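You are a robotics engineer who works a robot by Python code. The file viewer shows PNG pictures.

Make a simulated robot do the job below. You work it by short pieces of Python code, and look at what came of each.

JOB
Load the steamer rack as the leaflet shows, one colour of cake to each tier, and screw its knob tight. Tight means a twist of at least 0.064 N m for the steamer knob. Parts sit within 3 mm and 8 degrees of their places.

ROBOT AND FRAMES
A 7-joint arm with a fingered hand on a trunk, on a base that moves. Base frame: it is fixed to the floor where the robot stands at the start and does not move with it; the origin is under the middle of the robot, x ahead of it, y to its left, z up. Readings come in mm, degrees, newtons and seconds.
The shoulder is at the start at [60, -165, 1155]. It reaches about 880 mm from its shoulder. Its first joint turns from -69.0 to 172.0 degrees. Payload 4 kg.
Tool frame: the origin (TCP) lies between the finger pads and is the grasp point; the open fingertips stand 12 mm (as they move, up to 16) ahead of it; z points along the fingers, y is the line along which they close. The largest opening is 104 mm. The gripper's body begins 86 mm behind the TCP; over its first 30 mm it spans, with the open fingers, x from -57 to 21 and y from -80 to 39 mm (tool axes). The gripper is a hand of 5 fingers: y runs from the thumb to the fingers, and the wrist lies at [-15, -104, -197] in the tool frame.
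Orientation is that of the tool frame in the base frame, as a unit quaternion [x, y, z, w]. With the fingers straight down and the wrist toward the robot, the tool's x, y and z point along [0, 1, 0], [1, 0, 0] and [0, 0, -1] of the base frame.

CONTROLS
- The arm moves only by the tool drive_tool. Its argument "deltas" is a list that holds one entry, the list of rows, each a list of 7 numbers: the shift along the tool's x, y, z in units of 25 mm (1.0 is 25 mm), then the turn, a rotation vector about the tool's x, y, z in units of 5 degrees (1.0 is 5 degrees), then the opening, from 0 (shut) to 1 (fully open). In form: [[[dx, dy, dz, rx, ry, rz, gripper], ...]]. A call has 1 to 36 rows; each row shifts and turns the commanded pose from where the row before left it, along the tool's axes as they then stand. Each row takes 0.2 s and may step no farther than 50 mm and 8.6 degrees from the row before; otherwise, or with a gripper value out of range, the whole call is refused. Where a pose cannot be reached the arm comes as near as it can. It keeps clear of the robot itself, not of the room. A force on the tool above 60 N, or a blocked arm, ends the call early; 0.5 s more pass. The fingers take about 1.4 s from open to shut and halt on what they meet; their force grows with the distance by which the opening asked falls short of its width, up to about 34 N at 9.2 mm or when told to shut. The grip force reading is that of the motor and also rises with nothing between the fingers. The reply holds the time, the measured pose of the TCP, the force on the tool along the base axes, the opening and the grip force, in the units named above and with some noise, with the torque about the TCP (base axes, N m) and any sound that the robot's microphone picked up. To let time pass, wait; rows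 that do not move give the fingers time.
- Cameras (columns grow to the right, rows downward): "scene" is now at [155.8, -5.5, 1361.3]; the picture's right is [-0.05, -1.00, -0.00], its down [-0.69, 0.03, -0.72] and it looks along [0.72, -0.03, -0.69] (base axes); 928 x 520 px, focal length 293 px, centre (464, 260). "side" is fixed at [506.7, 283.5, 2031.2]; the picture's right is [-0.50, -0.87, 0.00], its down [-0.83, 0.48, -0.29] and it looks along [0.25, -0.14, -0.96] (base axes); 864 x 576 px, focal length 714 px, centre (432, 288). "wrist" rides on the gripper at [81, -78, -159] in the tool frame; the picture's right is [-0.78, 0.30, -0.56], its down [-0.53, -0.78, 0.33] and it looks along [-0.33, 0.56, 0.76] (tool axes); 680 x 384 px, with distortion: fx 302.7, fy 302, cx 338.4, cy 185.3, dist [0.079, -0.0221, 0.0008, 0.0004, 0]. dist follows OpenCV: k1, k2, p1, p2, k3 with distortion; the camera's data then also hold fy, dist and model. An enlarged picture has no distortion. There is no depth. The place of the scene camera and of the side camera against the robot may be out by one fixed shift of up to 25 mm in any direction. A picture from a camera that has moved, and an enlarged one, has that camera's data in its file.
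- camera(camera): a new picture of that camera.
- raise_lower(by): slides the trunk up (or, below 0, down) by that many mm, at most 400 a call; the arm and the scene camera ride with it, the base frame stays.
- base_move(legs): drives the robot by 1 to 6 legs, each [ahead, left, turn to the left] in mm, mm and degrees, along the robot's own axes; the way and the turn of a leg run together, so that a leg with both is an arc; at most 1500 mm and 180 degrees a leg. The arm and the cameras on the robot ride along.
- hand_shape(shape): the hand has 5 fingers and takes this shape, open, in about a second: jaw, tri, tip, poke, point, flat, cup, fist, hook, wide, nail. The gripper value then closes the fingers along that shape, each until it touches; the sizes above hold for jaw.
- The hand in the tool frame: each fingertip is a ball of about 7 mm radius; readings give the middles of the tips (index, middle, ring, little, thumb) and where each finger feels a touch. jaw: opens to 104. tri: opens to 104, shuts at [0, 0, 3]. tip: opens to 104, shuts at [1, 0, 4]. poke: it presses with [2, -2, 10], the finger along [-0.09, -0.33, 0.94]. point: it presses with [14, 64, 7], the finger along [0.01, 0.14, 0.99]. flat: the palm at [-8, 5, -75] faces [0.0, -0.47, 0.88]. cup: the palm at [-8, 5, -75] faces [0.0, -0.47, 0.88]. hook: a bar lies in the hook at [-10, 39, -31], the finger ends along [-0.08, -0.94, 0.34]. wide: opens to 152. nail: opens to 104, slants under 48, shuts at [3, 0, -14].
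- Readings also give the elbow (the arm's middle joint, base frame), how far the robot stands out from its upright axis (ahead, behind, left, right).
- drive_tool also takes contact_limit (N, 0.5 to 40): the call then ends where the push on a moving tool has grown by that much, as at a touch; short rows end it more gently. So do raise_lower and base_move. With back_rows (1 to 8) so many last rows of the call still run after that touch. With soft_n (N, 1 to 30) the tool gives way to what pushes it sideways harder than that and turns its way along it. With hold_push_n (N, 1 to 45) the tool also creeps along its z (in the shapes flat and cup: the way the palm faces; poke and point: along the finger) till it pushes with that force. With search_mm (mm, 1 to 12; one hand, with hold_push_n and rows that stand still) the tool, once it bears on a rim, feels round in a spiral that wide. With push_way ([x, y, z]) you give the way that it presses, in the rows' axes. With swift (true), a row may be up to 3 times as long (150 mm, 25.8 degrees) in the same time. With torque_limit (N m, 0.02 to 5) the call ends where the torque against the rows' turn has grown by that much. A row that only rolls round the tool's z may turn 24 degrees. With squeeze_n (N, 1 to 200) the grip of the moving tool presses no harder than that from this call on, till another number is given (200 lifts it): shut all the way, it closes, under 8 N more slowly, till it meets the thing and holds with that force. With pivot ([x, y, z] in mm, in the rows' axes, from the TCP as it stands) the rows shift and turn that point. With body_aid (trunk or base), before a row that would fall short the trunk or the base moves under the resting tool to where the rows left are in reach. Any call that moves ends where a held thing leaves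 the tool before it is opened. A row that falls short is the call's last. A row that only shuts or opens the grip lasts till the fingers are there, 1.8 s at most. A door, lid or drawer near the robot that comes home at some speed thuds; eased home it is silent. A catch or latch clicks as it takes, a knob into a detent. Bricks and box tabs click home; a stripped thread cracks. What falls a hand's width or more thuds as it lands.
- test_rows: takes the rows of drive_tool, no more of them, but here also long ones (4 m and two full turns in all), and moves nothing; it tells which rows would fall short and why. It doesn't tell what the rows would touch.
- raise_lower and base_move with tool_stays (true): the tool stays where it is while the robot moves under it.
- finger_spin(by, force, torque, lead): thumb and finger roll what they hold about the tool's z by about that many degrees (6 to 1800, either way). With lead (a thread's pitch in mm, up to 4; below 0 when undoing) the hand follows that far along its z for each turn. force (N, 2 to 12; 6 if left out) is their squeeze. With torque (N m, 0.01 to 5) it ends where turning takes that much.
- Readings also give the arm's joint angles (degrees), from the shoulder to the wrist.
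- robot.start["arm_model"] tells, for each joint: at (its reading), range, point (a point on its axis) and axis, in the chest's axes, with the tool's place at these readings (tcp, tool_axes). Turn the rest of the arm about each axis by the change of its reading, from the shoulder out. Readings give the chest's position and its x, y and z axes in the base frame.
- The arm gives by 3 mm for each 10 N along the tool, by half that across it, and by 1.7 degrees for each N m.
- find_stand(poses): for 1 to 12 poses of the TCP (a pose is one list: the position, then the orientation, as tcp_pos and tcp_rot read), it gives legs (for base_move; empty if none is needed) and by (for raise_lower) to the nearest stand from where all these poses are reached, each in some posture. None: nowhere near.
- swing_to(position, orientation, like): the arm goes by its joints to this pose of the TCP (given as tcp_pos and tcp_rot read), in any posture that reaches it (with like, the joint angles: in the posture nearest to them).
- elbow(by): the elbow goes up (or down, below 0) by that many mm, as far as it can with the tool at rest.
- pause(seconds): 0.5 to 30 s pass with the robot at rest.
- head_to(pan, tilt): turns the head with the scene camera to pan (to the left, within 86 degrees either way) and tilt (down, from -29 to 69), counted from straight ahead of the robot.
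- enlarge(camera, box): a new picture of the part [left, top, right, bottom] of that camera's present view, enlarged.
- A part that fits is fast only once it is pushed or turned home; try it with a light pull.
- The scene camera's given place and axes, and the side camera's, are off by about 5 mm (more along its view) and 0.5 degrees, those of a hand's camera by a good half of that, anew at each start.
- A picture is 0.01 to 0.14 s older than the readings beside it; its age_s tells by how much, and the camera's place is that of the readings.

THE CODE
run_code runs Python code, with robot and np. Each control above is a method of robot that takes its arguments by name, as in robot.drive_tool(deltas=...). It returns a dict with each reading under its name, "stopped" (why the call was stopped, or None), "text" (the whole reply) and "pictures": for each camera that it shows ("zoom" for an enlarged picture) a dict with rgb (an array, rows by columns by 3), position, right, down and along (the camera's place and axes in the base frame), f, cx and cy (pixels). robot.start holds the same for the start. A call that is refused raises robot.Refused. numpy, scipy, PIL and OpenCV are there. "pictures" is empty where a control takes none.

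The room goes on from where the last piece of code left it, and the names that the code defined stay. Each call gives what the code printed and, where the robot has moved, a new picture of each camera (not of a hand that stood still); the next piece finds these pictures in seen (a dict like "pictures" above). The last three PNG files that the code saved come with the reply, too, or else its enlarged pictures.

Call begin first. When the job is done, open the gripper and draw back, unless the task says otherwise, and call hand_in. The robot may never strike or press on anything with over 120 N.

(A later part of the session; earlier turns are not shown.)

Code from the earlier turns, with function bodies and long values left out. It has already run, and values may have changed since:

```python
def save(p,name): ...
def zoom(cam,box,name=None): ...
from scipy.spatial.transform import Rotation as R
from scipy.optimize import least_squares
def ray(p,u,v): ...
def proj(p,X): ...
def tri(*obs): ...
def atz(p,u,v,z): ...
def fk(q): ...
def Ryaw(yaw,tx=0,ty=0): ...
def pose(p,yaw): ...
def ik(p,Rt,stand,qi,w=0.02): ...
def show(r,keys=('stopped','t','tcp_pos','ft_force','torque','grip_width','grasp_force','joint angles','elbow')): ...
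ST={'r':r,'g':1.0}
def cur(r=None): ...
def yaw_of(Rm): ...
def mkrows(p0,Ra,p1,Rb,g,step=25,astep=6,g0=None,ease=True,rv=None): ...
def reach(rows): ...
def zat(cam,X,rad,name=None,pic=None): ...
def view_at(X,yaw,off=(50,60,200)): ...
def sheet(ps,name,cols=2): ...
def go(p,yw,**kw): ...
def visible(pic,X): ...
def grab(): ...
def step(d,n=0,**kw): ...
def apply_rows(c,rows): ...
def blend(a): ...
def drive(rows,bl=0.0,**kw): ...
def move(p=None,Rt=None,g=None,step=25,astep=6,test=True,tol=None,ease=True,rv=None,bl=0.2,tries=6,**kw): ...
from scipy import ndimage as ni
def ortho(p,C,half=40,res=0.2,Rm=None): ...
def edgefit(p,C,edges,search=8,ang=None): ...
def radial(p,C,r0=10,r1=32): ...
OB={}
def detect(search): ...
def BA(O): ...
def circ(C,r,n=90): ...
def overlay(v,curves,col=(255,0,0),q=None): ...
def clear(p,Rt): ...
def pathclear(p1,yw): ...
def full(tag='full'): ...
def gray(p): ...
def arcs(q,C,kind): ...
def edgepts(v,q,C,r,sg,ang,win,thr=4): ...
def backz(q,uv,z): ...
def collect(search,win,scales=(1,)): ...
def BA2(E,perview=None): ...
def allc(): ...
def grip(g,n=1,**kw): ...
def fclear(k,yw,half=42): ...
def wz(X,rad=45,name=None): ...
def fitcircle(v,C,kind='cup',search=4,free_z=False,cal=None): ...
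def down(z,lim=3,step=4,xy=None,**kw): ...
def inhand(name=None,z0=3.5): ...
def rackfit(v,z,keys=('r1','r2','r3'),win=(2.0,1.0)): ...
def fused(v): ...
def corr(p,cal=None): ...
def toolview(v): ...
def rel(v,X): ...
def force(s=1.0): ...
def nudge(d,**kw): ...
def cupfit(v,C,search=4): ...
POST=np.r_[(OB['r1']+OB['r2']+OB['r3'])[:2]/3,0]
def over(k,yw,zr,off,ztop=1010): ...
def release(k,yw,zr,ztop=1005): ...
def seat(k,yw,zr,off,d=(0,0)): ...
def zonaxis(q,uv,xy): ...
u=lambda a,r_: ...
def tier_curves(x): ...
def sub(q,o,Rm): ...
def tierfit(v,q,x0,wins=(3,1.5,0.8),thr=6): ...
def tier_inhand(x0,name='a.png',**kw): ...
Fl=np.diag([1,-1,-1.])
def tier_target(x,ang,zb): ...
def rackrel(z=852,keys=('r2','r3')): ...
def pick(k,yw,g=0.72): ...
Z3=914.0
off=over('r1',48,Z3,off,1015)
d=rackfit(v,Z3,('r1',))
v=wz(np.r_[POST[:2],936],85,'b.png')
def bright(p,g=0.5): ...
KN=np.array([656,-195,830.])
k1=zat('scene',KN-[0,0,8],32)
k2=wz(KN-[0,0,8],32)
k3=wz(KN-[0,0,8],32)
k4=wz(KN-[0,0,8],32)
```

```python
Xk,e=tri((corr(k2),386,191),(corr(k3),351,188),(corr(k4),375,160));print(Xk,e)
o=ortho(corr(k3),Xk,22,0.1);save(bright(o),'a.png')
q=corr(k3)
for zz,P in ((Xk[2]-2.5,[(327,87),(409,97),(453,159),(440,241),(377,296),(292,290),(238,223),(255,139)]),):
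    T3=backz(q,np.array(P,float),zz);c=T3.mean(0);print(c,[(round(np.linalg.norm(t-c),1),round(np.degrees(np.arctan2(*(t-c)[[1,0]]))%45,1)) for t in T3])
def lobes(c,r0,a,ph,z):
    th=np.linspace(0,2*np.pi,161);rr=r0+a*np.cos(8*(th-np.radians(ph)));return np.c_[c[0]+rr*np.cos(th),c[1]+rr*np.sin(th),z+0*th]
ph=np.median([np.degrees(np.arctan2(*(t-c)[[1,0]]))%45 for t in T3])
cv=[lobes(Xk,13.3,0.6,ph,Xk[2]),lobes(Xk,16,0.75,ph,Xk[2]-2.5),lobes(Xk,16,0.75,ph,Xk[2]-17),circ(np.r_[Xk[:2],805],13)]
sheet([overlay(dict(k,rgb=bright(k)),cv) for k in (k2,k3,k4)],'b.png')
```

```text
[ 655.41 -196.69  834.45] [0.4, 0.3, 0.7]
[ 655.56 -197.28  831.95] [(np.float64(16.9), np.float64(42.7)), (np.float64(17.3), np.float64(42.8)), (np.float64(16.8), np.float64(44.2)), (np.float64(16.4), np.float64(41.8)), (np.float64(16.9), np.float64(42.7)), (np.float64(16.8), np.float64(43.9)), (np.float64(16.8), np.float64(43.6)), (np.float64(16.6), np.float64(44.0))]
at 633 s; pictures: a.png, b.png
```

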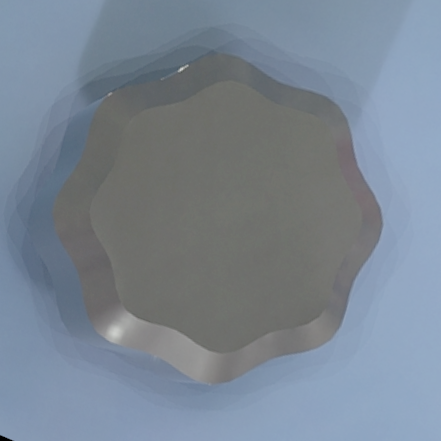

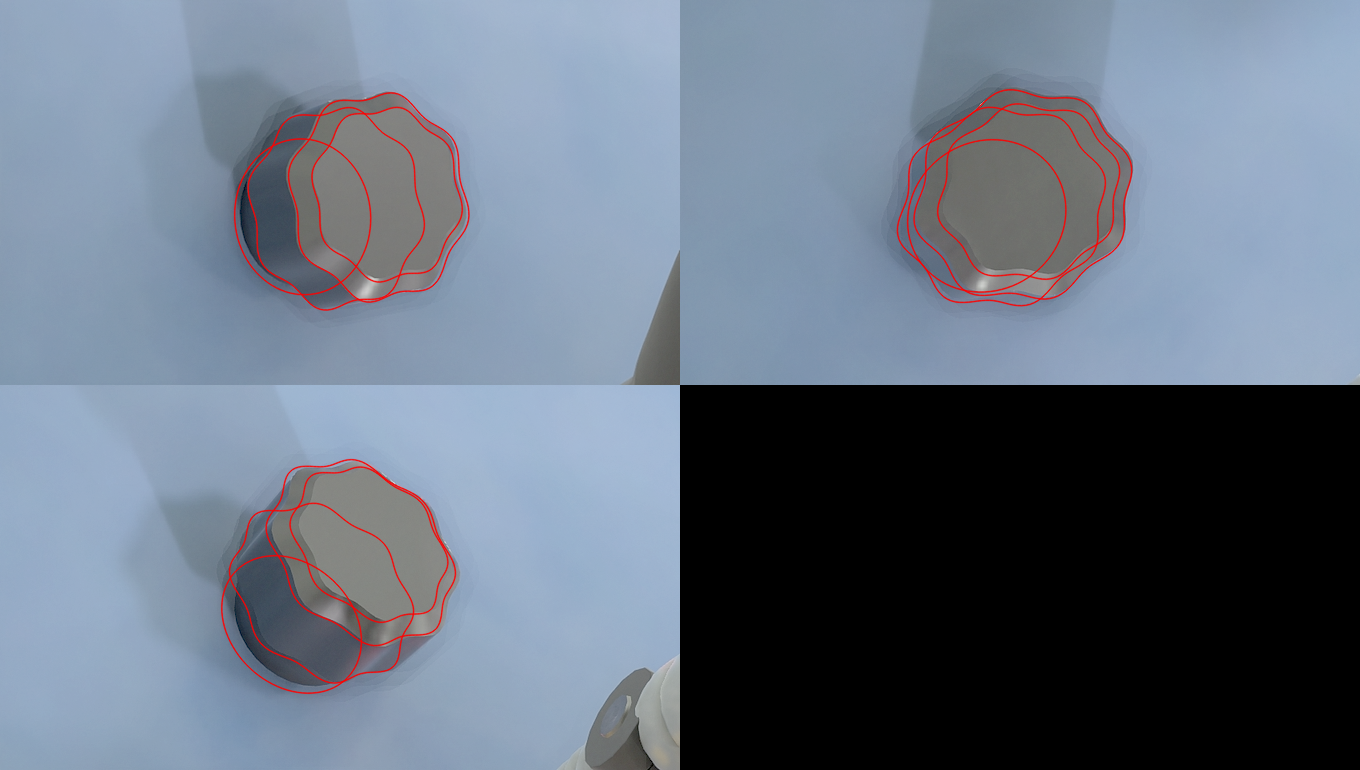

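```python
r=go(np.r_[Xk[:2],875],-46.7,g=0.52);r=move(np.r_[Xk[:2],855],-46.7,step=8);print(r['grip_width'])
v=wz(Xk-[0,0,8],32);im1=overlay(dict(v,rgb=bright(v)),cv)
r=down(828.5,3,step=3);show(r,('stopped','tcp_pos','ft_force'))
r=grip(0.0,1,squeeze_n=5);r=grip(0.0,2);r=grip(0.0,3,squeeze_n=9);print(r['grip_width'],r['grasp_force'],r.get('touch'),r['ft_force'])
r=move(np.r_[Xk[:2],875],-46.7,step=6);show(r,('stopped','tcp_pos','ft_force'))
def knob_curves(x):
    Rm=R.from_rotvec(np.radians([x[4],x[5],0])).as_matrix()@R.from_euler('z',x[3],degrees=True).as_matrix();c=(0,0)
    return [x[:3]+k@Rm.T for k in (lobes(c,13.1,0.55,0,0),lobes(c,15.9,0.7,0,-2.5),lobes(c,15.9,0.7,0,-17),circ((0,0,-28),12.4))]
vk=wz(cur()[0]-[0,0,5],30);xk=np.array([0,0,6,0,0,0.])
sheet([im1,bright(vk),overlay(dict(vk,rgb=bright(vk)),knob_curves(xk),q=toolview(vk))],'a.png')
```

```text
52.9
{'stopped': None, 'tcp_pos': [656.2, -196.9, 828.7], 'ft_force': [0.2, -0.5, -0.6]}
24.9 8.8 [[7.0, 12.8, 4.3], [-5.6, 13.5, 3.8], None, None, [0.7, -18.4, 3.6]] [0.9, -0.6, 0.3]
{'stopped': None, 'tcp_pos': [656.5, -197.7, 875.4], 'ft_force': [0.4, -0.6, -1.4]}
at 644 s; pictures: scene, wrist, side, a.png
```

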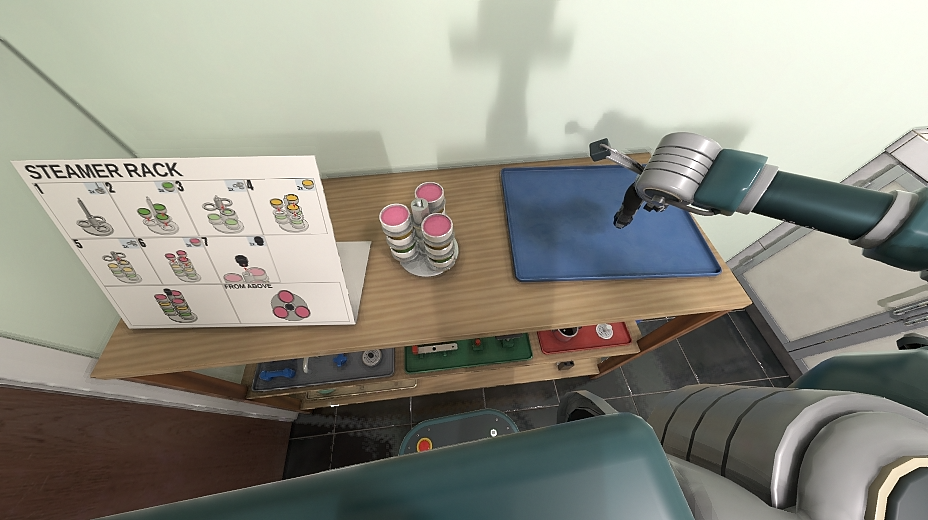

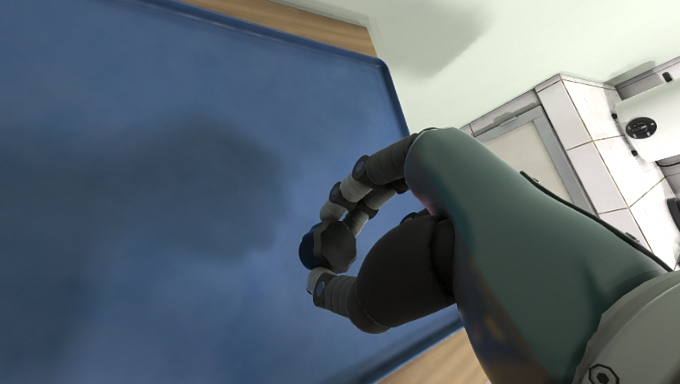

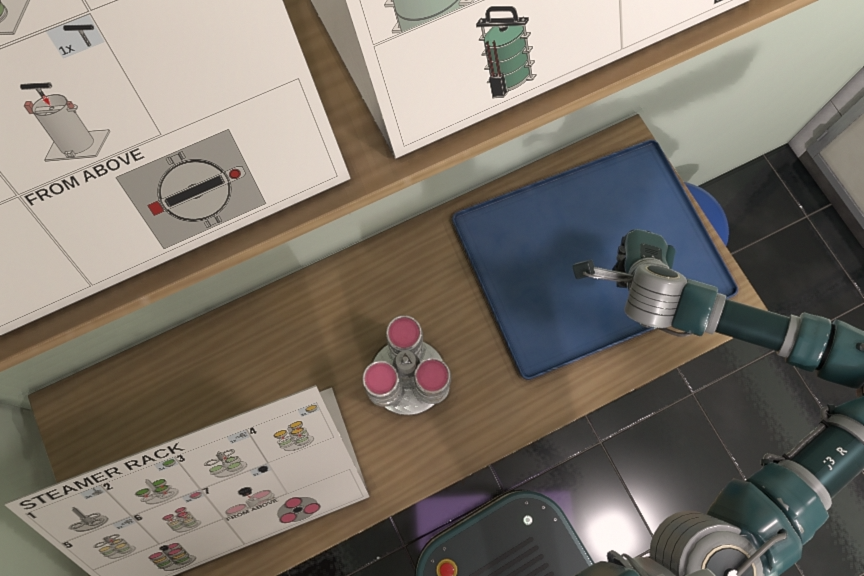

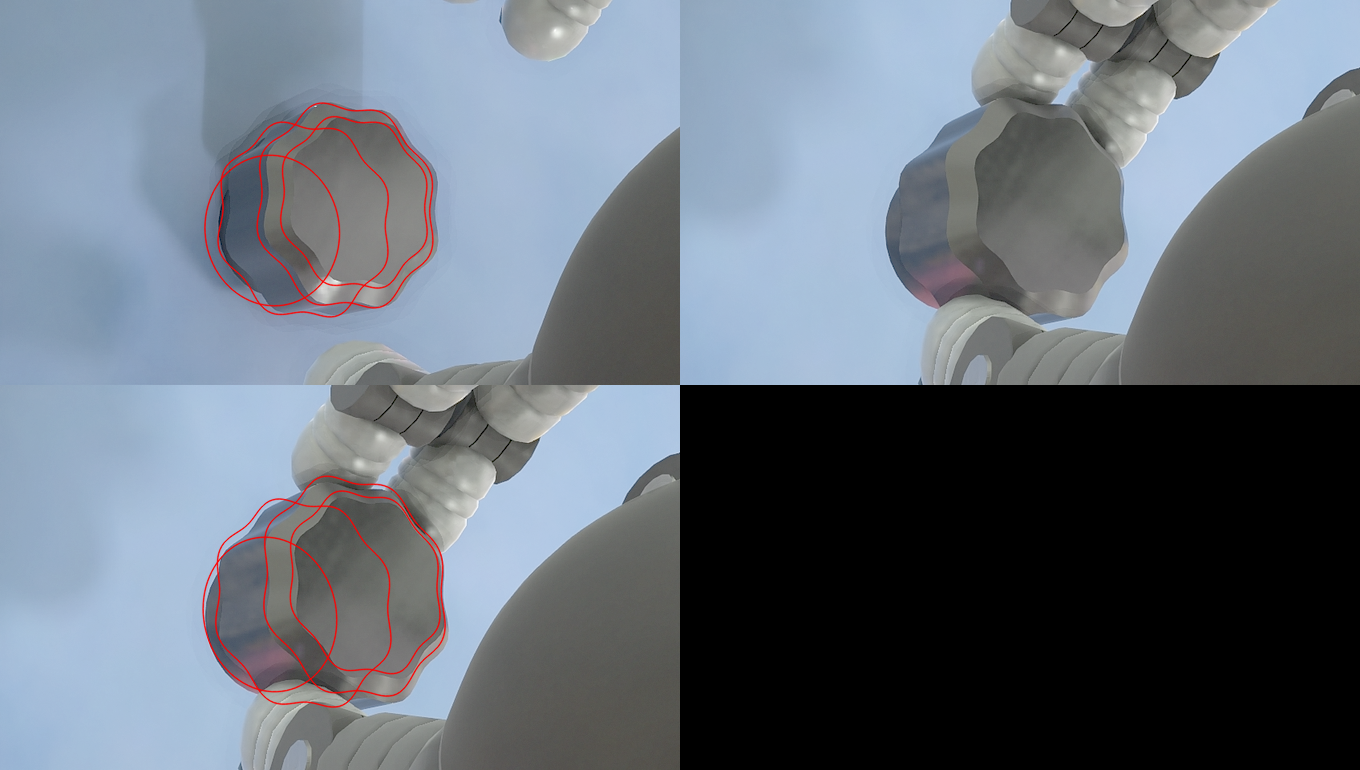

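```python
KS=np.array([13.1,0.55,15.9,0.7,2.5,17,12.4,28.])
def kpts(x,S,th,which):
    Rm=R.from_rotvec(np.radians([x[4],x[5],0])).as_matrix()@R.from_euler('z',x[3],degrees=True).as_matrix()
    r0,a,z=[(S[0],S[1],0),(S[2],S[3],-S[4]),(S[2],S[3],-S[5]),(S[6],0,-S[7])][which]
    rr=r0+a*np.cos(8*th);return x[:3]+np.c_[rr*np.cos(th),rr*np.sin(th),z+0*th]@Rm.T
def kobs(v,q,x,S,win):
    if 'bg' not in v: v['bg']=ni.gaussian_filter(bright(v).astype(np.float32),(0.8,0.8,0))
    an=np.arctan2(*(q['position']-x[:3])[[1,0]])-np.radians(x[3]);O=[]
    for which,span in ((0,110),(1,180),(2,75),(3,55)):
        th=an+np.radians(np.arange(-span,span,2.5))
        uv=proj(q,kpts(x,S,th,which));t=proj(q,kpts(x,S,th+0.01,which))-uv;t/=np.linalg.norm(t,axis=1)[:,None];n=np.c_[t[:,1],-t[:,0]]
        s=np.arange(-win,win+0.1,0.5);P=uv[:,None]+s[None,:,None]*n[:,None]
        val=np.stack([ni.map_coordinates(v['bg'][...,c],[P[...,1],P[...,0]],order=1,mode='nearest') for c in range(3)],-1)
        d=np.linalg.norm(np.gradient(val,axis=1),axis=2)*np.exp(-0.5*(s/win)**2);k=d.argmax(1);ok=(d.max(1)>1.5)&(k>0)&(k<len(s)-1)
        O.append((which,th[ok],(uv+s[k][:,None]*n)[ok],n[ok]))
    return O
def kres(q,x,S,O): return np.concatenate([((proj(q,kpts(x,S,th,w))-uv)*n).sum(1) for w,th,uv,n in O if len(th)])
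kv=[k2,k3,k4,v];kq=[corr(a) for a in kv];X=np.r_[KS,43.3,np.tile(Xk,4)]
X[9+9:9+11]+=(proj(kq[3],Xk)[0]*0)[:2]
def xs(X,i): return np.r_[X[9+3*i:12+3*i],X[8],0,0]
for win in (12,8,5,3,2):
    OO=[kobs(a,q,xs(X,i),X[:8],win) for i,(a,q) in enumerate(zip(kv,kq))]
    f=lambda X:np.concatenate([kres(q,xs(X,i),X[:8],OO[i]) for i,q in enumerate(kq)]+[(X[9:].reshape(4,3)-Xk).ravel()*3])
    s=least_squares(f,X,loss='cauchy',f_scale=1.0);X=s.x
print(X,np.median(abs(s.fun)));KS=X[:8]
def knob_curves(x): return [kpts(np.array(x,float),KS,np.linspace(0,2*np.pi,161),w) for w in range(4)]
def knobfit(v,q,x,wins=(12,8,5,3,2)):
    x=np.array(x,float)
    for win in wins:
        O=kobs(v,q,x,KS,win);s=least_squares(lambda x:kres(q,x,KS,O),x,loss='cauchy',f_scale=0.8);x=s.x
    return x,len(s.fun),round(float(np.median(abs(s.fun))),2)
xk,n,e=knobfit(vk,toolview(vk),[0,1.2,6,0,0,0]);print(xk,n,e)
sheet([overlay(dict(a,rgb=bright(a)),knob_curves(xs(X,i))) for i,a in enumerate(kv)][1:]+[overlay(dict(vk,rgb=bright(vk)),knob_curves(xk),q=toolview(vk))],'a.png')
```

```text
[  13.01    0.61   16.      0.76    3.08   17.21   12.01   29.16   43.08  655.7  -196.72  834.46  655.75 -197.23  834.5   654.76 -197.81  834.38  655.19
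 -197.81  834.96] 0.0135133593002008
[-0.73  0.68  6.51  2.01  0.34 -0.03] 315 0.01
at 644 s; pictures: a.png
```

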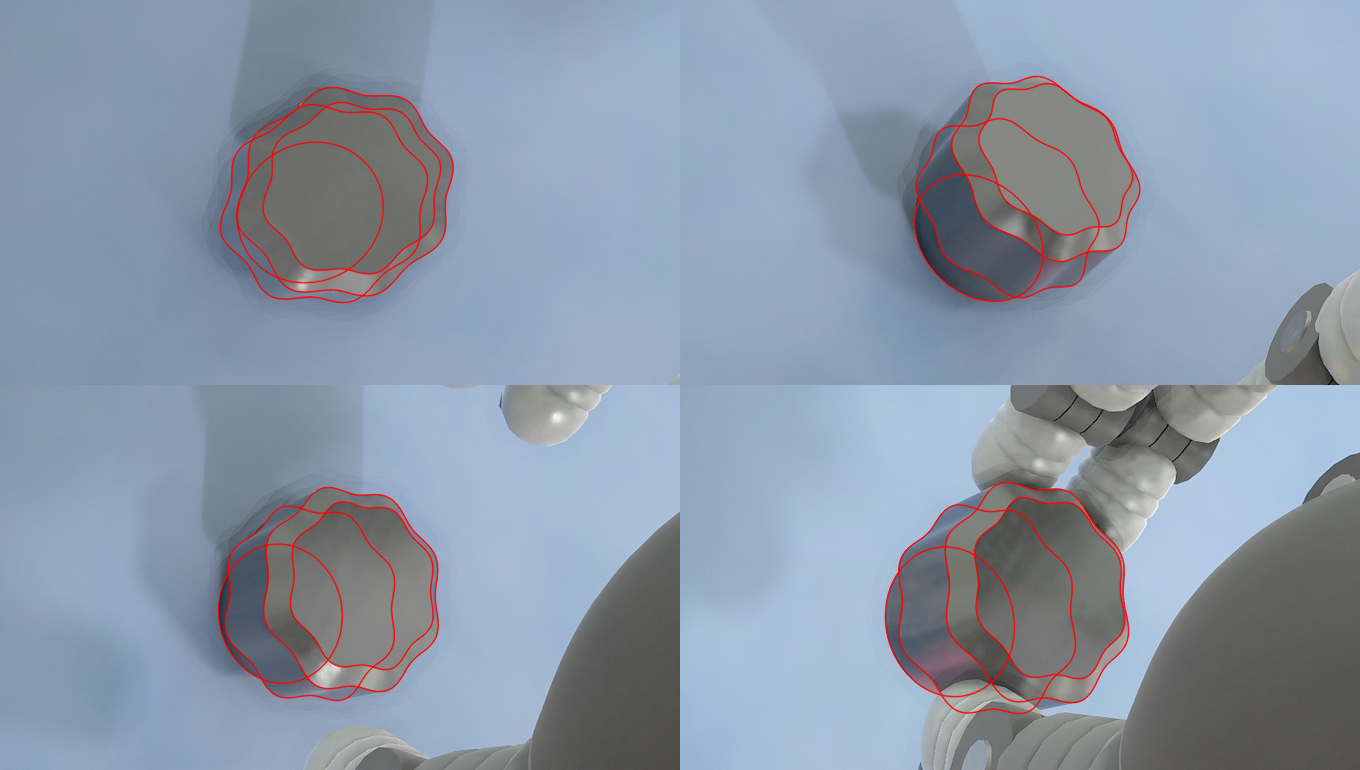

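```python
def knob_inhand(x0):
    v=wz(cur()[0]-[0,0,5],30);x,n,e=knobfit(v,toolview(v),x0,(10,6,4,2));print('knob in hand',x,n);return x,v
def knob_target(x,yw,zb,xy):
    Rl=R.from_rotvec(np.radians([x[4],x[5],0])).as_matrix()
    Rf=(Ryaw(yw)@Fl)@Rl.T;b=x[:3]+Rl@np.array([0,0,-KS[7]])
    return np.r_[xy,zb]-Rf@b,Rf@Fl
def studfit(v,q,c0,zt=961.6,zh=954.2):
    g=ni.gaussian_filter(v['rgb'].astype(np.float32),(0.8,0.8,0));x=np.r_[c0,0.]
    def P(x,th,w): 
        r_,z=[(2.9,zt),(14.9,zh)][w];return np.c_[x[0]+r_*np.cos(th),x[1]+r_*np.sin(th),z+x[2]+0*th]
    for win in (14,8,4,2):
        O=[]
        for w in (0,1):
            th=np.radians(np.arange(0,360,8 if w==0 else 3));uv=proj(q,P(x,th,w));t=proj(q,P(x,th+0.01,w))-uv;t/=np.linalg.norm(t,axis=1)[:,None];n=np.c_[t[:,1],-t[:,0]]
            s=np.arange(-win,win+0.1,0.25);PP=uv[:,None]+s[None,:,None]*n[:,None]
            val=np.stack([ni.map_coordinates(g[...,c],[PP[...,1],PP[...,0]],order=1,mode='nearest') for c in range(3)],-1)
            d=np.linalg.norm(np.gradient(val,axis=1),axis=2)*np.exp(-0.5*(s/win)**2);k=d.argmax(1);ok=(d.max(1)>0.6)&(k>0)&(k<len(s)-1)
            O.append((w,th[ok],(uv+s[k][:,None]*n)[ok],n[ok]))
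        s=least_squares(lambda x:np.concatenate([((proj(q,P(x,th,w))-uv)*n).sum(1) for w,th,uv,n in O]+[[x[2]*3]]),x,loss='cauchy',f_scale=0.8);x=s.x
    th=np.linspace(0,2*np.pi,90);return x,[P(x,th,0),P(x,th,1)]
r=go((680,-100,980),-25,step=20,astep=5)
r=go((700,80,1030),15,step=20,astep=5)
xk,_=knob_inhand(xk)
p,Rt=knob_target(xk,30,1000,POST[:2]);r=go(p,Rt,step=15);show(r)
xk,v1=knob_inhand(xk)
v=wz(np.r_[POST[:2],958],26);q=corr(v);sx,cs=studfit(v,q,POST[:2]);print(sx,v['pose'][0],ST['cmd'][0],p)
sheet([overlay(dict(v1,rgb=bright(v1)),knob_curves(xk),q=toolview(v1)),overlay(v,cs)],'a.png')
```

```text
knob in hand [-0.7   0.59  6.52  0.81  0.51  0.26] 320
{'stopped': None, 't': 652.7, 'tcp_pos': [690.3, 204.6, 1022.1], 'ft_force': [0.4, -0.8, -0.7], 'torque': [-0.02, -0.02, -0.02], 'grip_width': 23.8, 'grasp_force': 9.0, 'joint angles': [110.5, 41.7, -100.4, 123.6, -107.2, 62.0, -120.3], 'elbow': [528.4, -170.0, 1246.0]}
knob in hand [-0.85  0.42  6.37  1.34  0.28  0.32] 318
[689.23 203.16  -1.29] [ 689.24  204.66 1022.06] [ 689.48  204.96 1022.54] [ 689.28  205.05 1022.65]
at 653 s; pictures: scene, wrist, side, a.png
```

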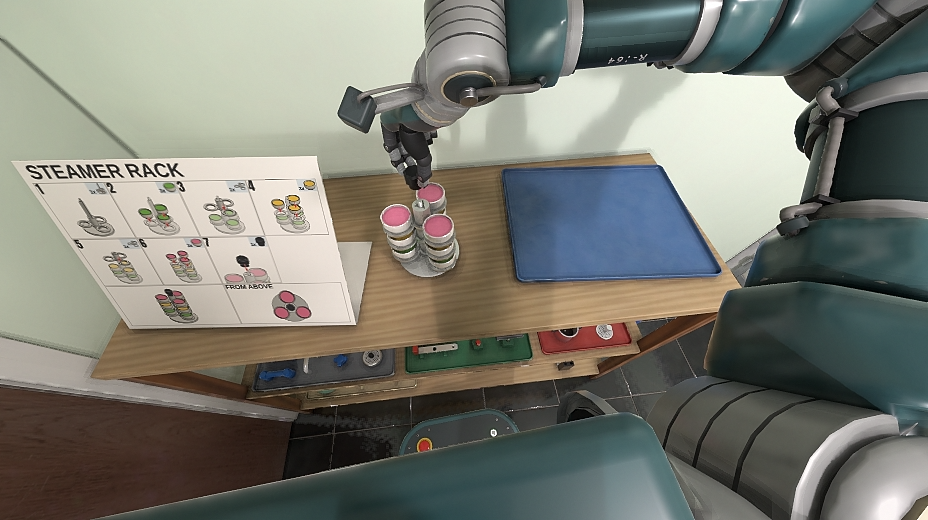

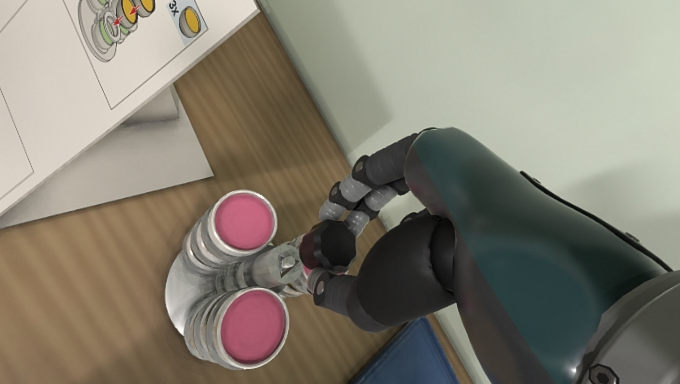

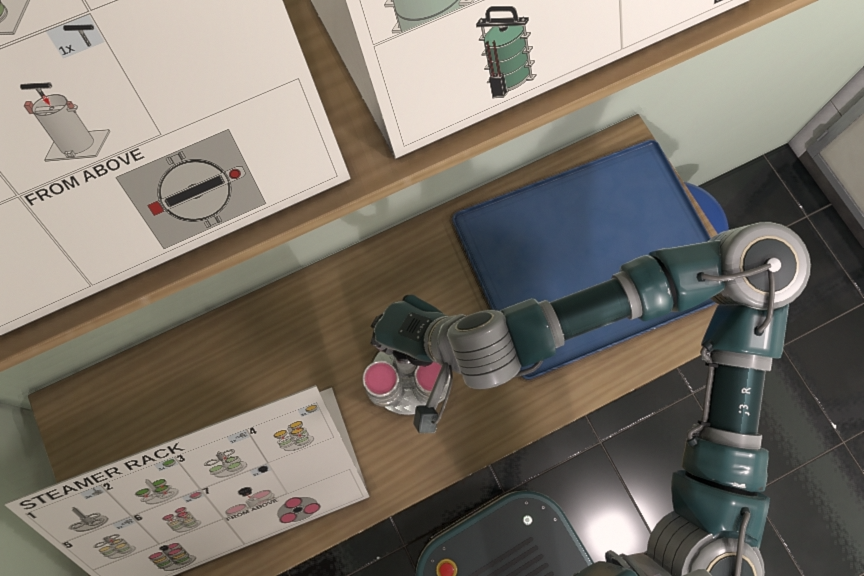

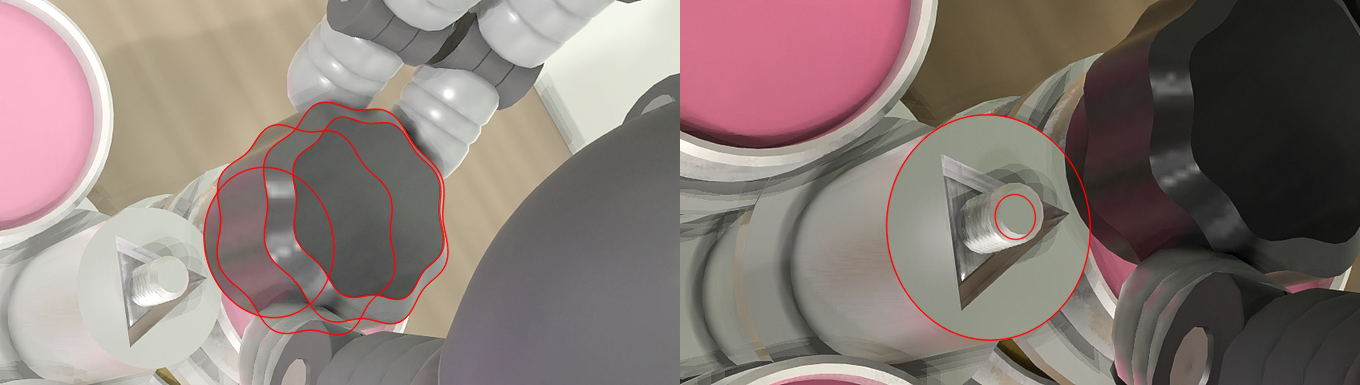

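```python
for z in (960.3,961.6): print(z,backz(q,np.array([[338.5,211.5]]),z))
vs=wz(np.r_[POST[:2],960],9);qs_=corr(vs)
save(overlay(vs,[circ(np.r_[POST[:2],961.0],3.0)]),'a.png')
zs3=zat('scene',np.r_[POST[:2],975],40,'b.png')
```

```text
960.3 [[690.04 203.38 960.3 ]]
961.6 [[689.42 203.56 961.6 ]]
at 653 s; pictures: a.png, b.png
```

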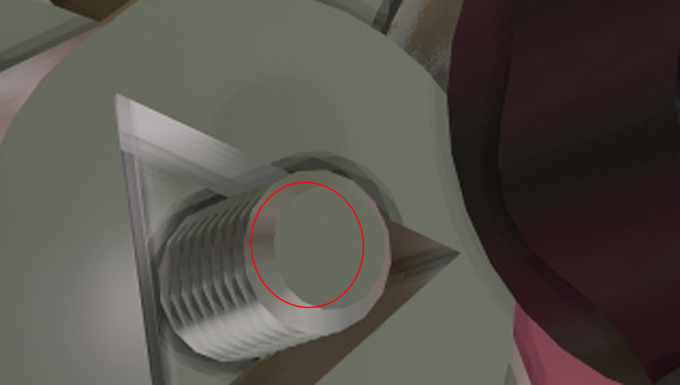

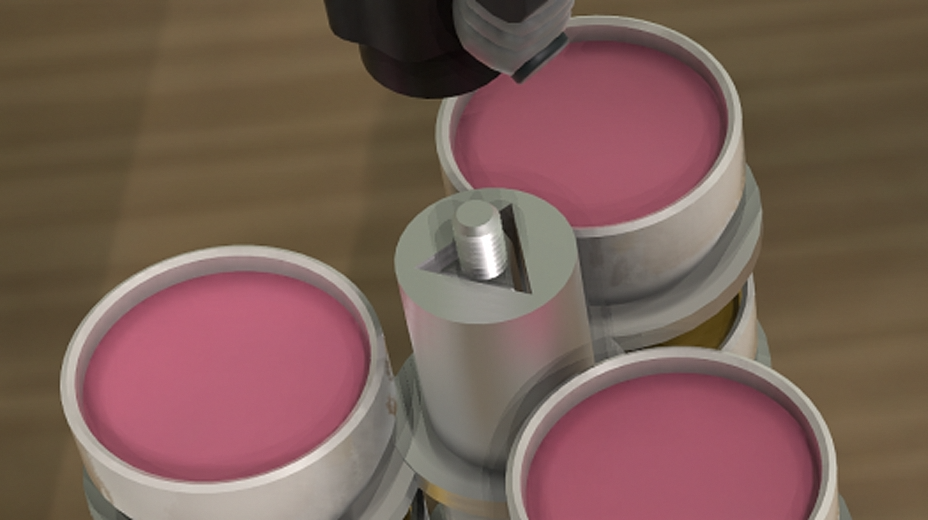

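```python
SXY=np.array([689.6,203.8])
p,Rt=knob_target(xk,30,966,SXY);r=move(p,Rt,step=6,contact_limit=3,bl=0);print(p,cur()[0],force(0.6))
p,Rt=knob_target(xk,30,953,SXY);r=move(p,Rt,step=0.7,ease=False,test=False,bl=0,contact_limit=2.5);print(r['text']);print(force(0.8))
xk,v1=knob_inhand(xk);print('bottom z',v1['pose'][0][2]+xk[2]-KS[7])
zs3=zat('scene',np.r_[POST[:2],970],35);save(bright(zs3,0.7),'b.png')
save(overlay(dict(v1,rgb=bright(v1)),knob_curves(xk),q=toolview(v1)),'a.png')
```

```text
[689.55 204.79 988.79] [690.1 203.9 988.9] [ 0.1  0.2 -0.1]
STOPPED stopped in row 15: the force on the tool changed by as much as was asked; the commanded pose now lies on the row's line, as far along as the tool got
t: 658.9
tcp_pos: [691.7, 205.0, 981.4]
tcp_rot: [0.501, 0.866, 0.004, -0.001]
ft_force: [-0.2, -1.0, -0.1]
torque: [0.04, 0.01, 0.02]
grip_width: 23.1
grasp_force: 8.9
shape: tri
fingertips: [[8.4, 18.7, 5.1], [-7.9, 17.5, 3.9], [-26.2, -3.9, -65.1], [-37.2, -6.0, -69.8], [-0.3, -24.0, 2.8]]
touch: [[7.0, 12.0, 5.2], [-5.3, 13.0, 3.7], -, -, [-0.3, -18.1, 2.9]]
joint angles: [106.1, 41.0, -104.0, 124.3, -115.0, 59.7, -116.9]
elbow: [534.0, -167.6, 1227.9]
joints allow a turn about the tool's z of: [330.0, -30.0]
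trunk travel left (down, up): [-652.0, 258.0]
robot x, y, heading: [214.3, 205.3, 0.3]
stands out: [532.0, 240.0, 240.0, 447.0]
chest position: [218.1, 203.4, 1156.3]
chest axes: [[1.0, 0.0016, -0.0023], [-0.0016, 1.0, 0.0023], [0.0023, -0.0023, 1.0]]
head pan, tilt: [-10.0, 58.0]
stopped in row 15: the force on the tool changed by as much as was asked; the commanded pose now lies on the row's line, as far along as the tool got
[-0.3 -1.8 -0.4]
knob in hand [-0.86  0.89  6.33  2.67  0.37  0.12] 314
Traceback (most recent call last):
  File "code67", line 5, in <module>
    xk,v1=knob_inhand(xk);print('bottom z',v1['pose'][0][2]+xk[2]-KS[7])
                                           ~~^^^^^^^^
KeyError: 'pose'
at 660 s; pictures: scene, wrist, side, 886_zoom.png
```

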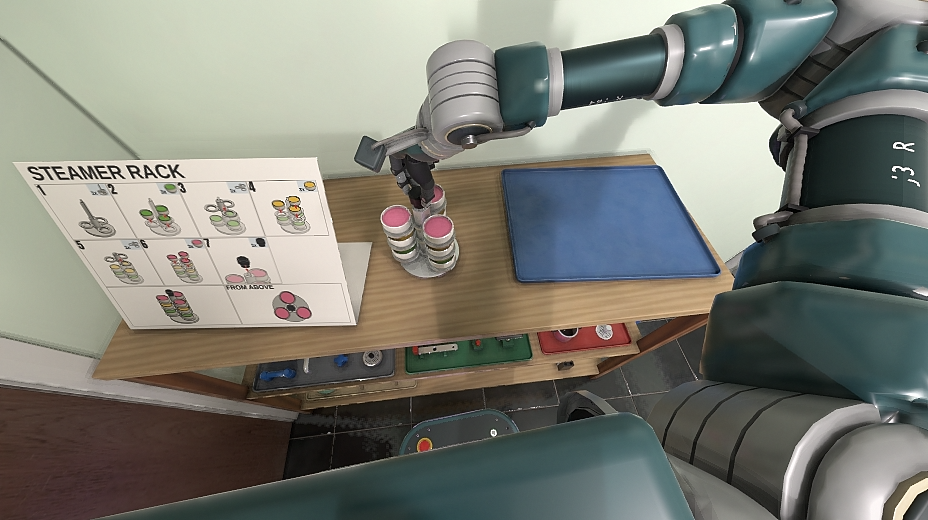

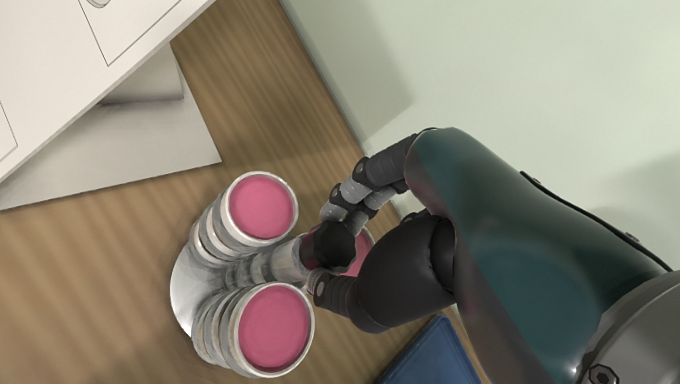

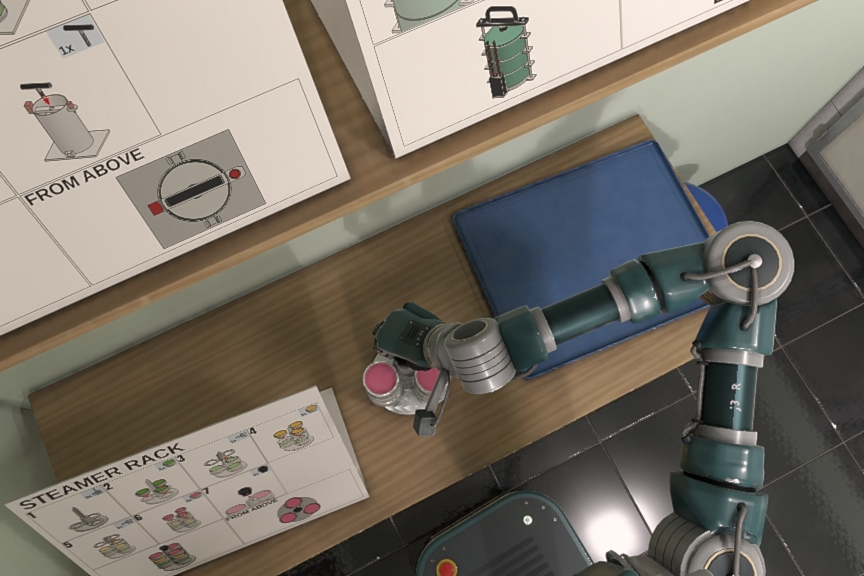

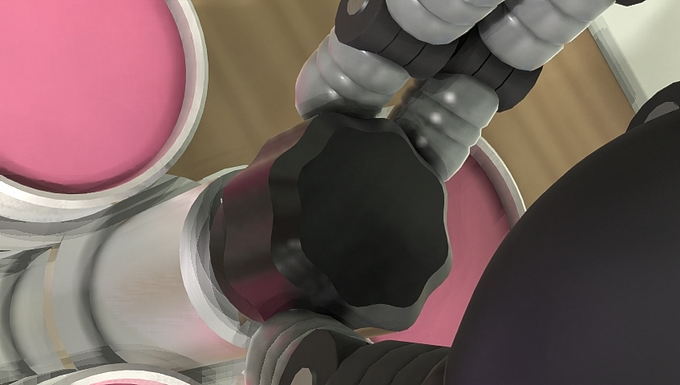

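```python
def ft(n=6):
    F=[];T=[]
    for i in range(n):
        x=robot.pause(seconds=0.5);F.append(x.get('mean force',x['ft_force']));T.append(x['torque'])
    ST['r']=x;return np.mean(F,0),np.mean(T,0)
print(ft(3))
corr(v1);print(v1['pose'][0],'bottom z',v1['pose'][0][2]+xk[2]-KS[7])
print([(yw,clear(np.array([689.6,204,979.]),yw)[0]) for yw in range(30,-211,-15)])
rows=[[0,0,0,0,0,2,0.0]]*23
print(reach(rows))
zs3=zat('scene',np.r_[POST[:2],970],35);save(bright(zs3,0.7),'b.png')
```

```text
(array([-0.29, -0.69,  0.27]), array([ 0.01, -0.02, -0.02]))
[691.04 204.16 980.91] bottom z 958.0793793579753
[(30, 93), (15, 104), (0, 91), (-15, 69), (-30, 52), (-45, 45), (-60, 50), (-75, 51), (-90, 41), (-105, 37), (-120, 41), (-135, 51), (-150, 57), (-165, 63), (-180, 71), (-195, 64), (-210, 54)]
(True, 'every row is in reach\nfingertips at the last pose, as now bent (base frame): [[670.0, 204.0, 974.0], [675.0, 219.0, 975.0], [702.0, 228.0, 1044.0], [708.0, 237.0, 1049.0], [712.0, 197.0, 976.0]]')
at 661 s; pictures: scene, wrist, side, b.png
```

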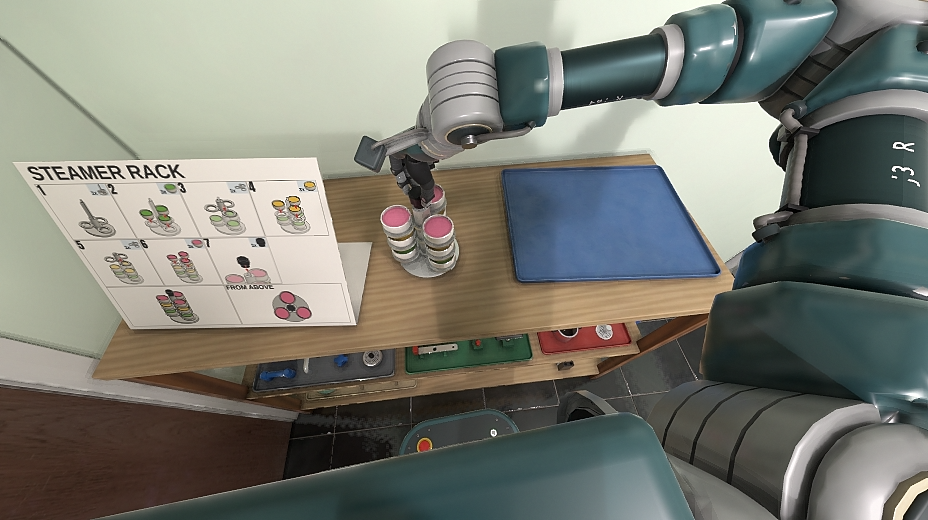

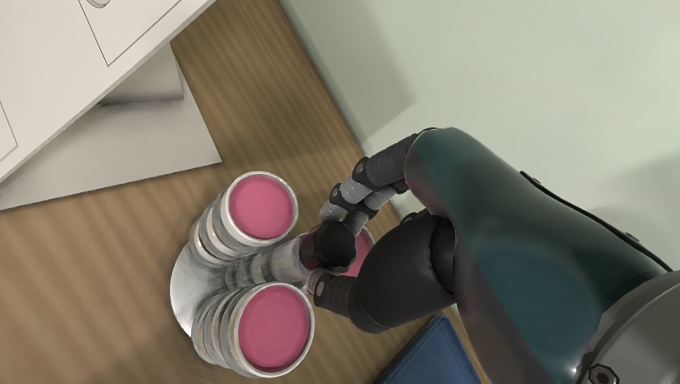

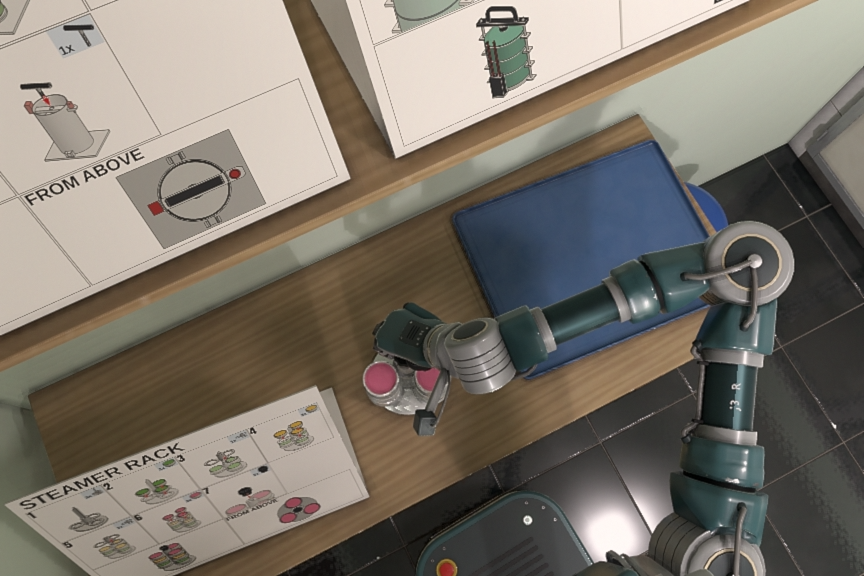

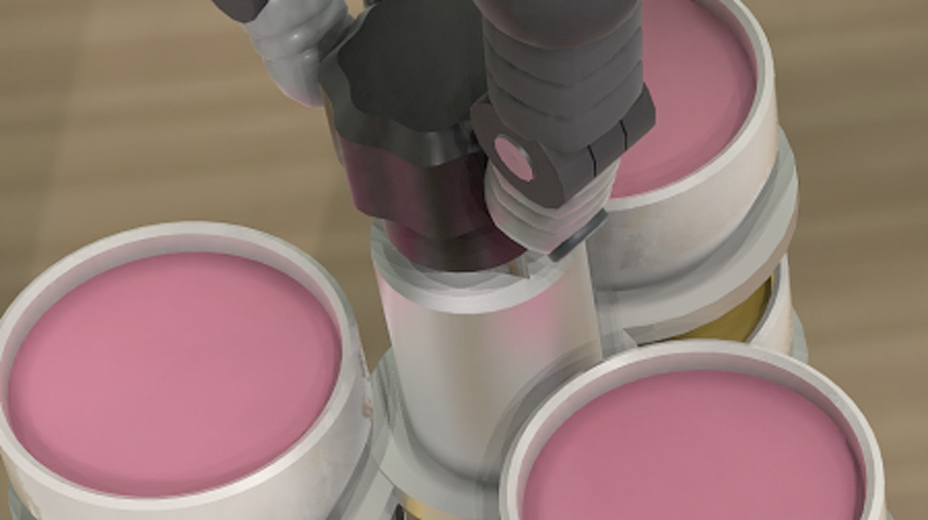

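```python
pv=[float(xk[0]),float(-xk[1]),0.0]
def turn(deg,per=4,push=2.5,**kw):
    n=int(round(abs(deg)/per));rows=[[0,0,0,0,0,float(np.sign(deg)*per/5),0.0]]*n+[[0,0,0,0,0,0,0.0]]*2
    if push: kw['hold_push_n']=push
    return drive(rows,pivot=pv,**kw)
r=drive([[0,0,0,0,0,0,0.0]]*5,hold_push_n=2.5);print(r['tcp_pos'],r['ft_force'],r['stopped'])
r=turn(60,torque_limit=0.15);print(r['text']);print(ft(3))
xk,v1=knob_inhand(xk);corr(v1);print(v1['pose'][0],'bottom z',v1['pose'][0][2]+xk[2]-KS[7])
save(overlay(dict(v1,rgb=bright(v1)),knob_curves(xk),q=toolview(v1)),'a.png')
```

```text
[691.8, 205.1, 981.1] [-0.6, -0.6, 2.3] None
t: 666.0
tcp_pos: [690.3, 204.1, 978.8]
tcp_rot: [0.867, 0.498, 0.001, -0.001]
ft_force: [-1.1, -0.8, 3.0]
mean force: [-1.52, -1.29, 1.88]
torque: [-0.02, 0.0, 0.0]
grip_width: 23.3
grasp_force: 9.2
shape: tri
fingertips: [[8.7, 16.1, 4.9], [-8.8, 17.9, 4.5], [-26.2, -3.9, -65.1], [-37.2, -6.0, -69.8], [-0.3, -24.0, 2.8]]
touch: [[7.3, 13.2, 5.4], [-6.7, 13.0, 4.0], -, -, [-1.1, -17.6, 2.5]]
joint angles: [105.2, 22.3, -101.6, 117.9, -111.0, 99.6, -56.0]
elbow: [588.2, -71.6, 1235.9]
joints allow a turn about the tool's z of: [270.0, -90.0]
trunk travel left (down, up): [-652.0, 258.0]
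robot x, y, heading: [214.3, 205.3, 0.3]
stands out: [523.0, 240.0, 240.0, 342.0]
chest position: [218.7, 202.9, 1156.9]
chest axes: [[1.0, 0.0018, -0.0022], [-0.0018, 1.0, 0.0017], [0.0022, -0.0017, 1.0]]
head pan, tilt: [-10.0, 58.0]
(array([-1.35, -1.08,  3.17]), array([ 0.01, -0.03,  0.02]))
knob in hand [-1.42  1.08  6.78  3.3   0.15  0.05] 294
[690.03 203.97 978.45] bottom z 956.0718042749758
at 668 s; pictures: scene, wrist, side, a.png
```

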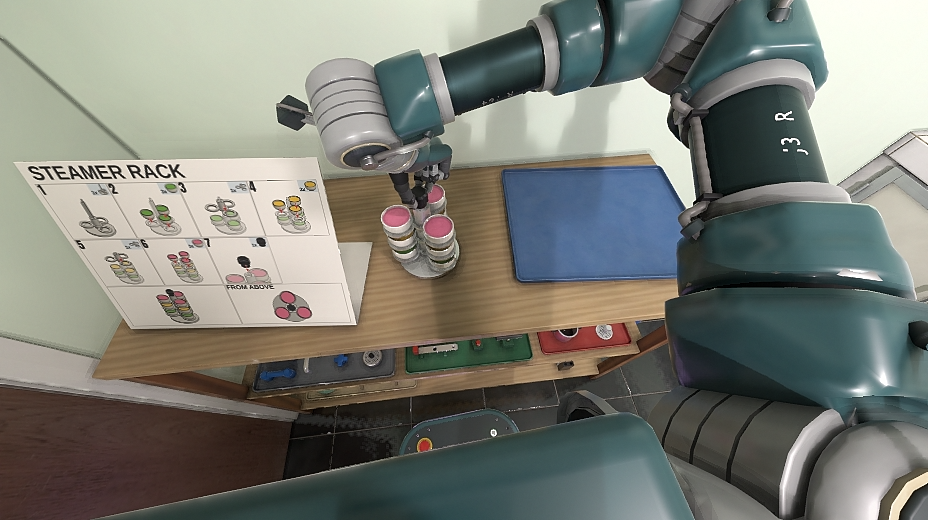

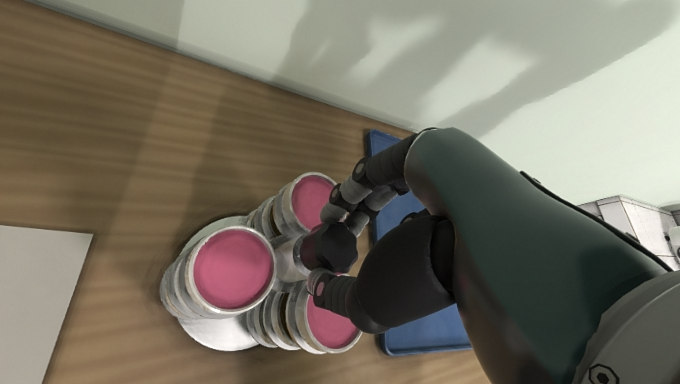

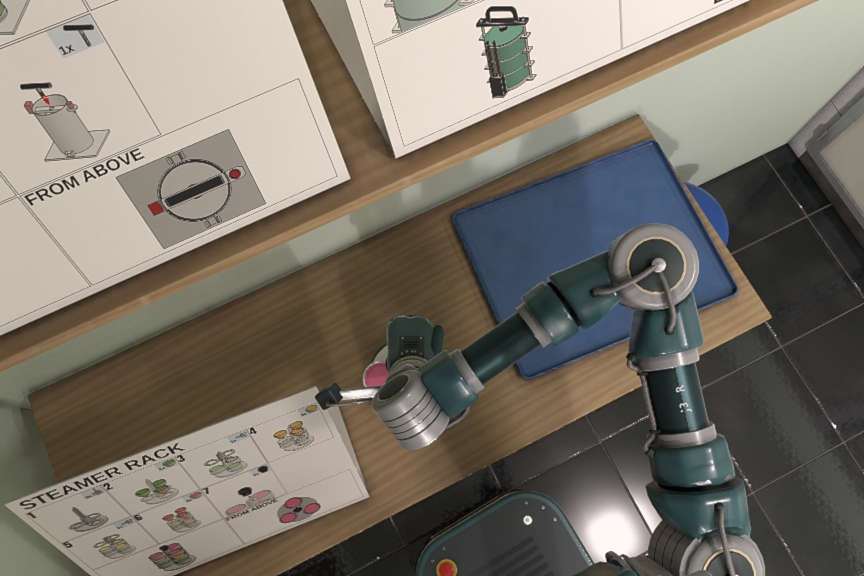

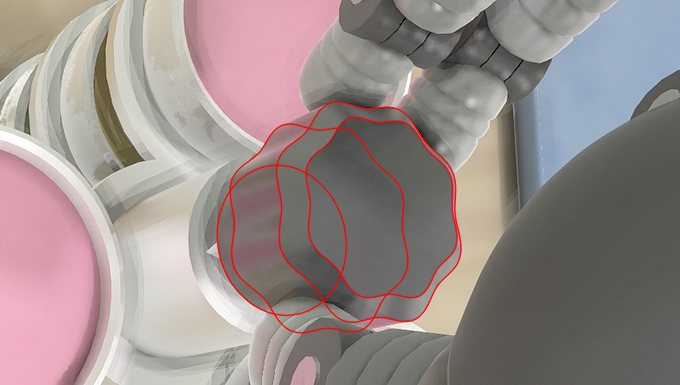

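```python
nudge((-0.6,-0.5,0));print(ft(2))
for i in range(2):
    pv=[float(xk[0]),float(-xk[1]),0.0]
    r=turn(60,push=2,torque_limit=0.15);F,T=ft(2);print(r['stopped'],r['tcp_pos'],F,T)
    xk,v1=knob_inhand(xk);corr(v1);print(v1['pose'][0],'bottom z',v1['pose'][0][2]+xk[2]-KS[7])
    if r['stopped']: break
    if np.linalg.norm(F[:2])>1: nudge(np.r_[np.clip(F[:2]*0.4,-0.8,0.8),0])
for i in range(4):
    nudge((0,0,0.6));F,T=ft(1);print(cur()[0],F)
    if F[2]<-1.8: break
zs3=zat('scene',np.r_[POST[:2],970],35);save(bright(zs3,0.7),'b.png')
```

```text
(array([-1.11, -0.65,  3.06]), array([ 0.  , -0.02, -0.01]))
None [689.1, 203.0, 978.1] [-3.29  1.31  1.5 ] [-0.01  0.03  0.01]
knob in hand [-1.85  1.24  7.19  4.63 -0.34 -0.28] 305
[689.59 203.03 978.82] bottom z 956.8495700058584
None [687.3, 203.0, 977.8] [-1.39  2.44  3.01] [ 0.01 -0.01  0.03]
knob in hand [-1.72  0.77  7.24  4.38 -0.06 -0.54] 306
[687.28 202.81 977.8 ] bottom z 955.8822517585832
[688.1 203.  978.8] [0.93 2.72 1.51]
[688.1 203.  978.8] [1.25 2.13 1.45]
[688.4 203.1 979. ] [-0.08  1.38 -1.11]
[688.4 203.3 979.1] [-0.39  1.07 -0.84]
at 683 s; pictures: scene, wrist, side, b.png
```

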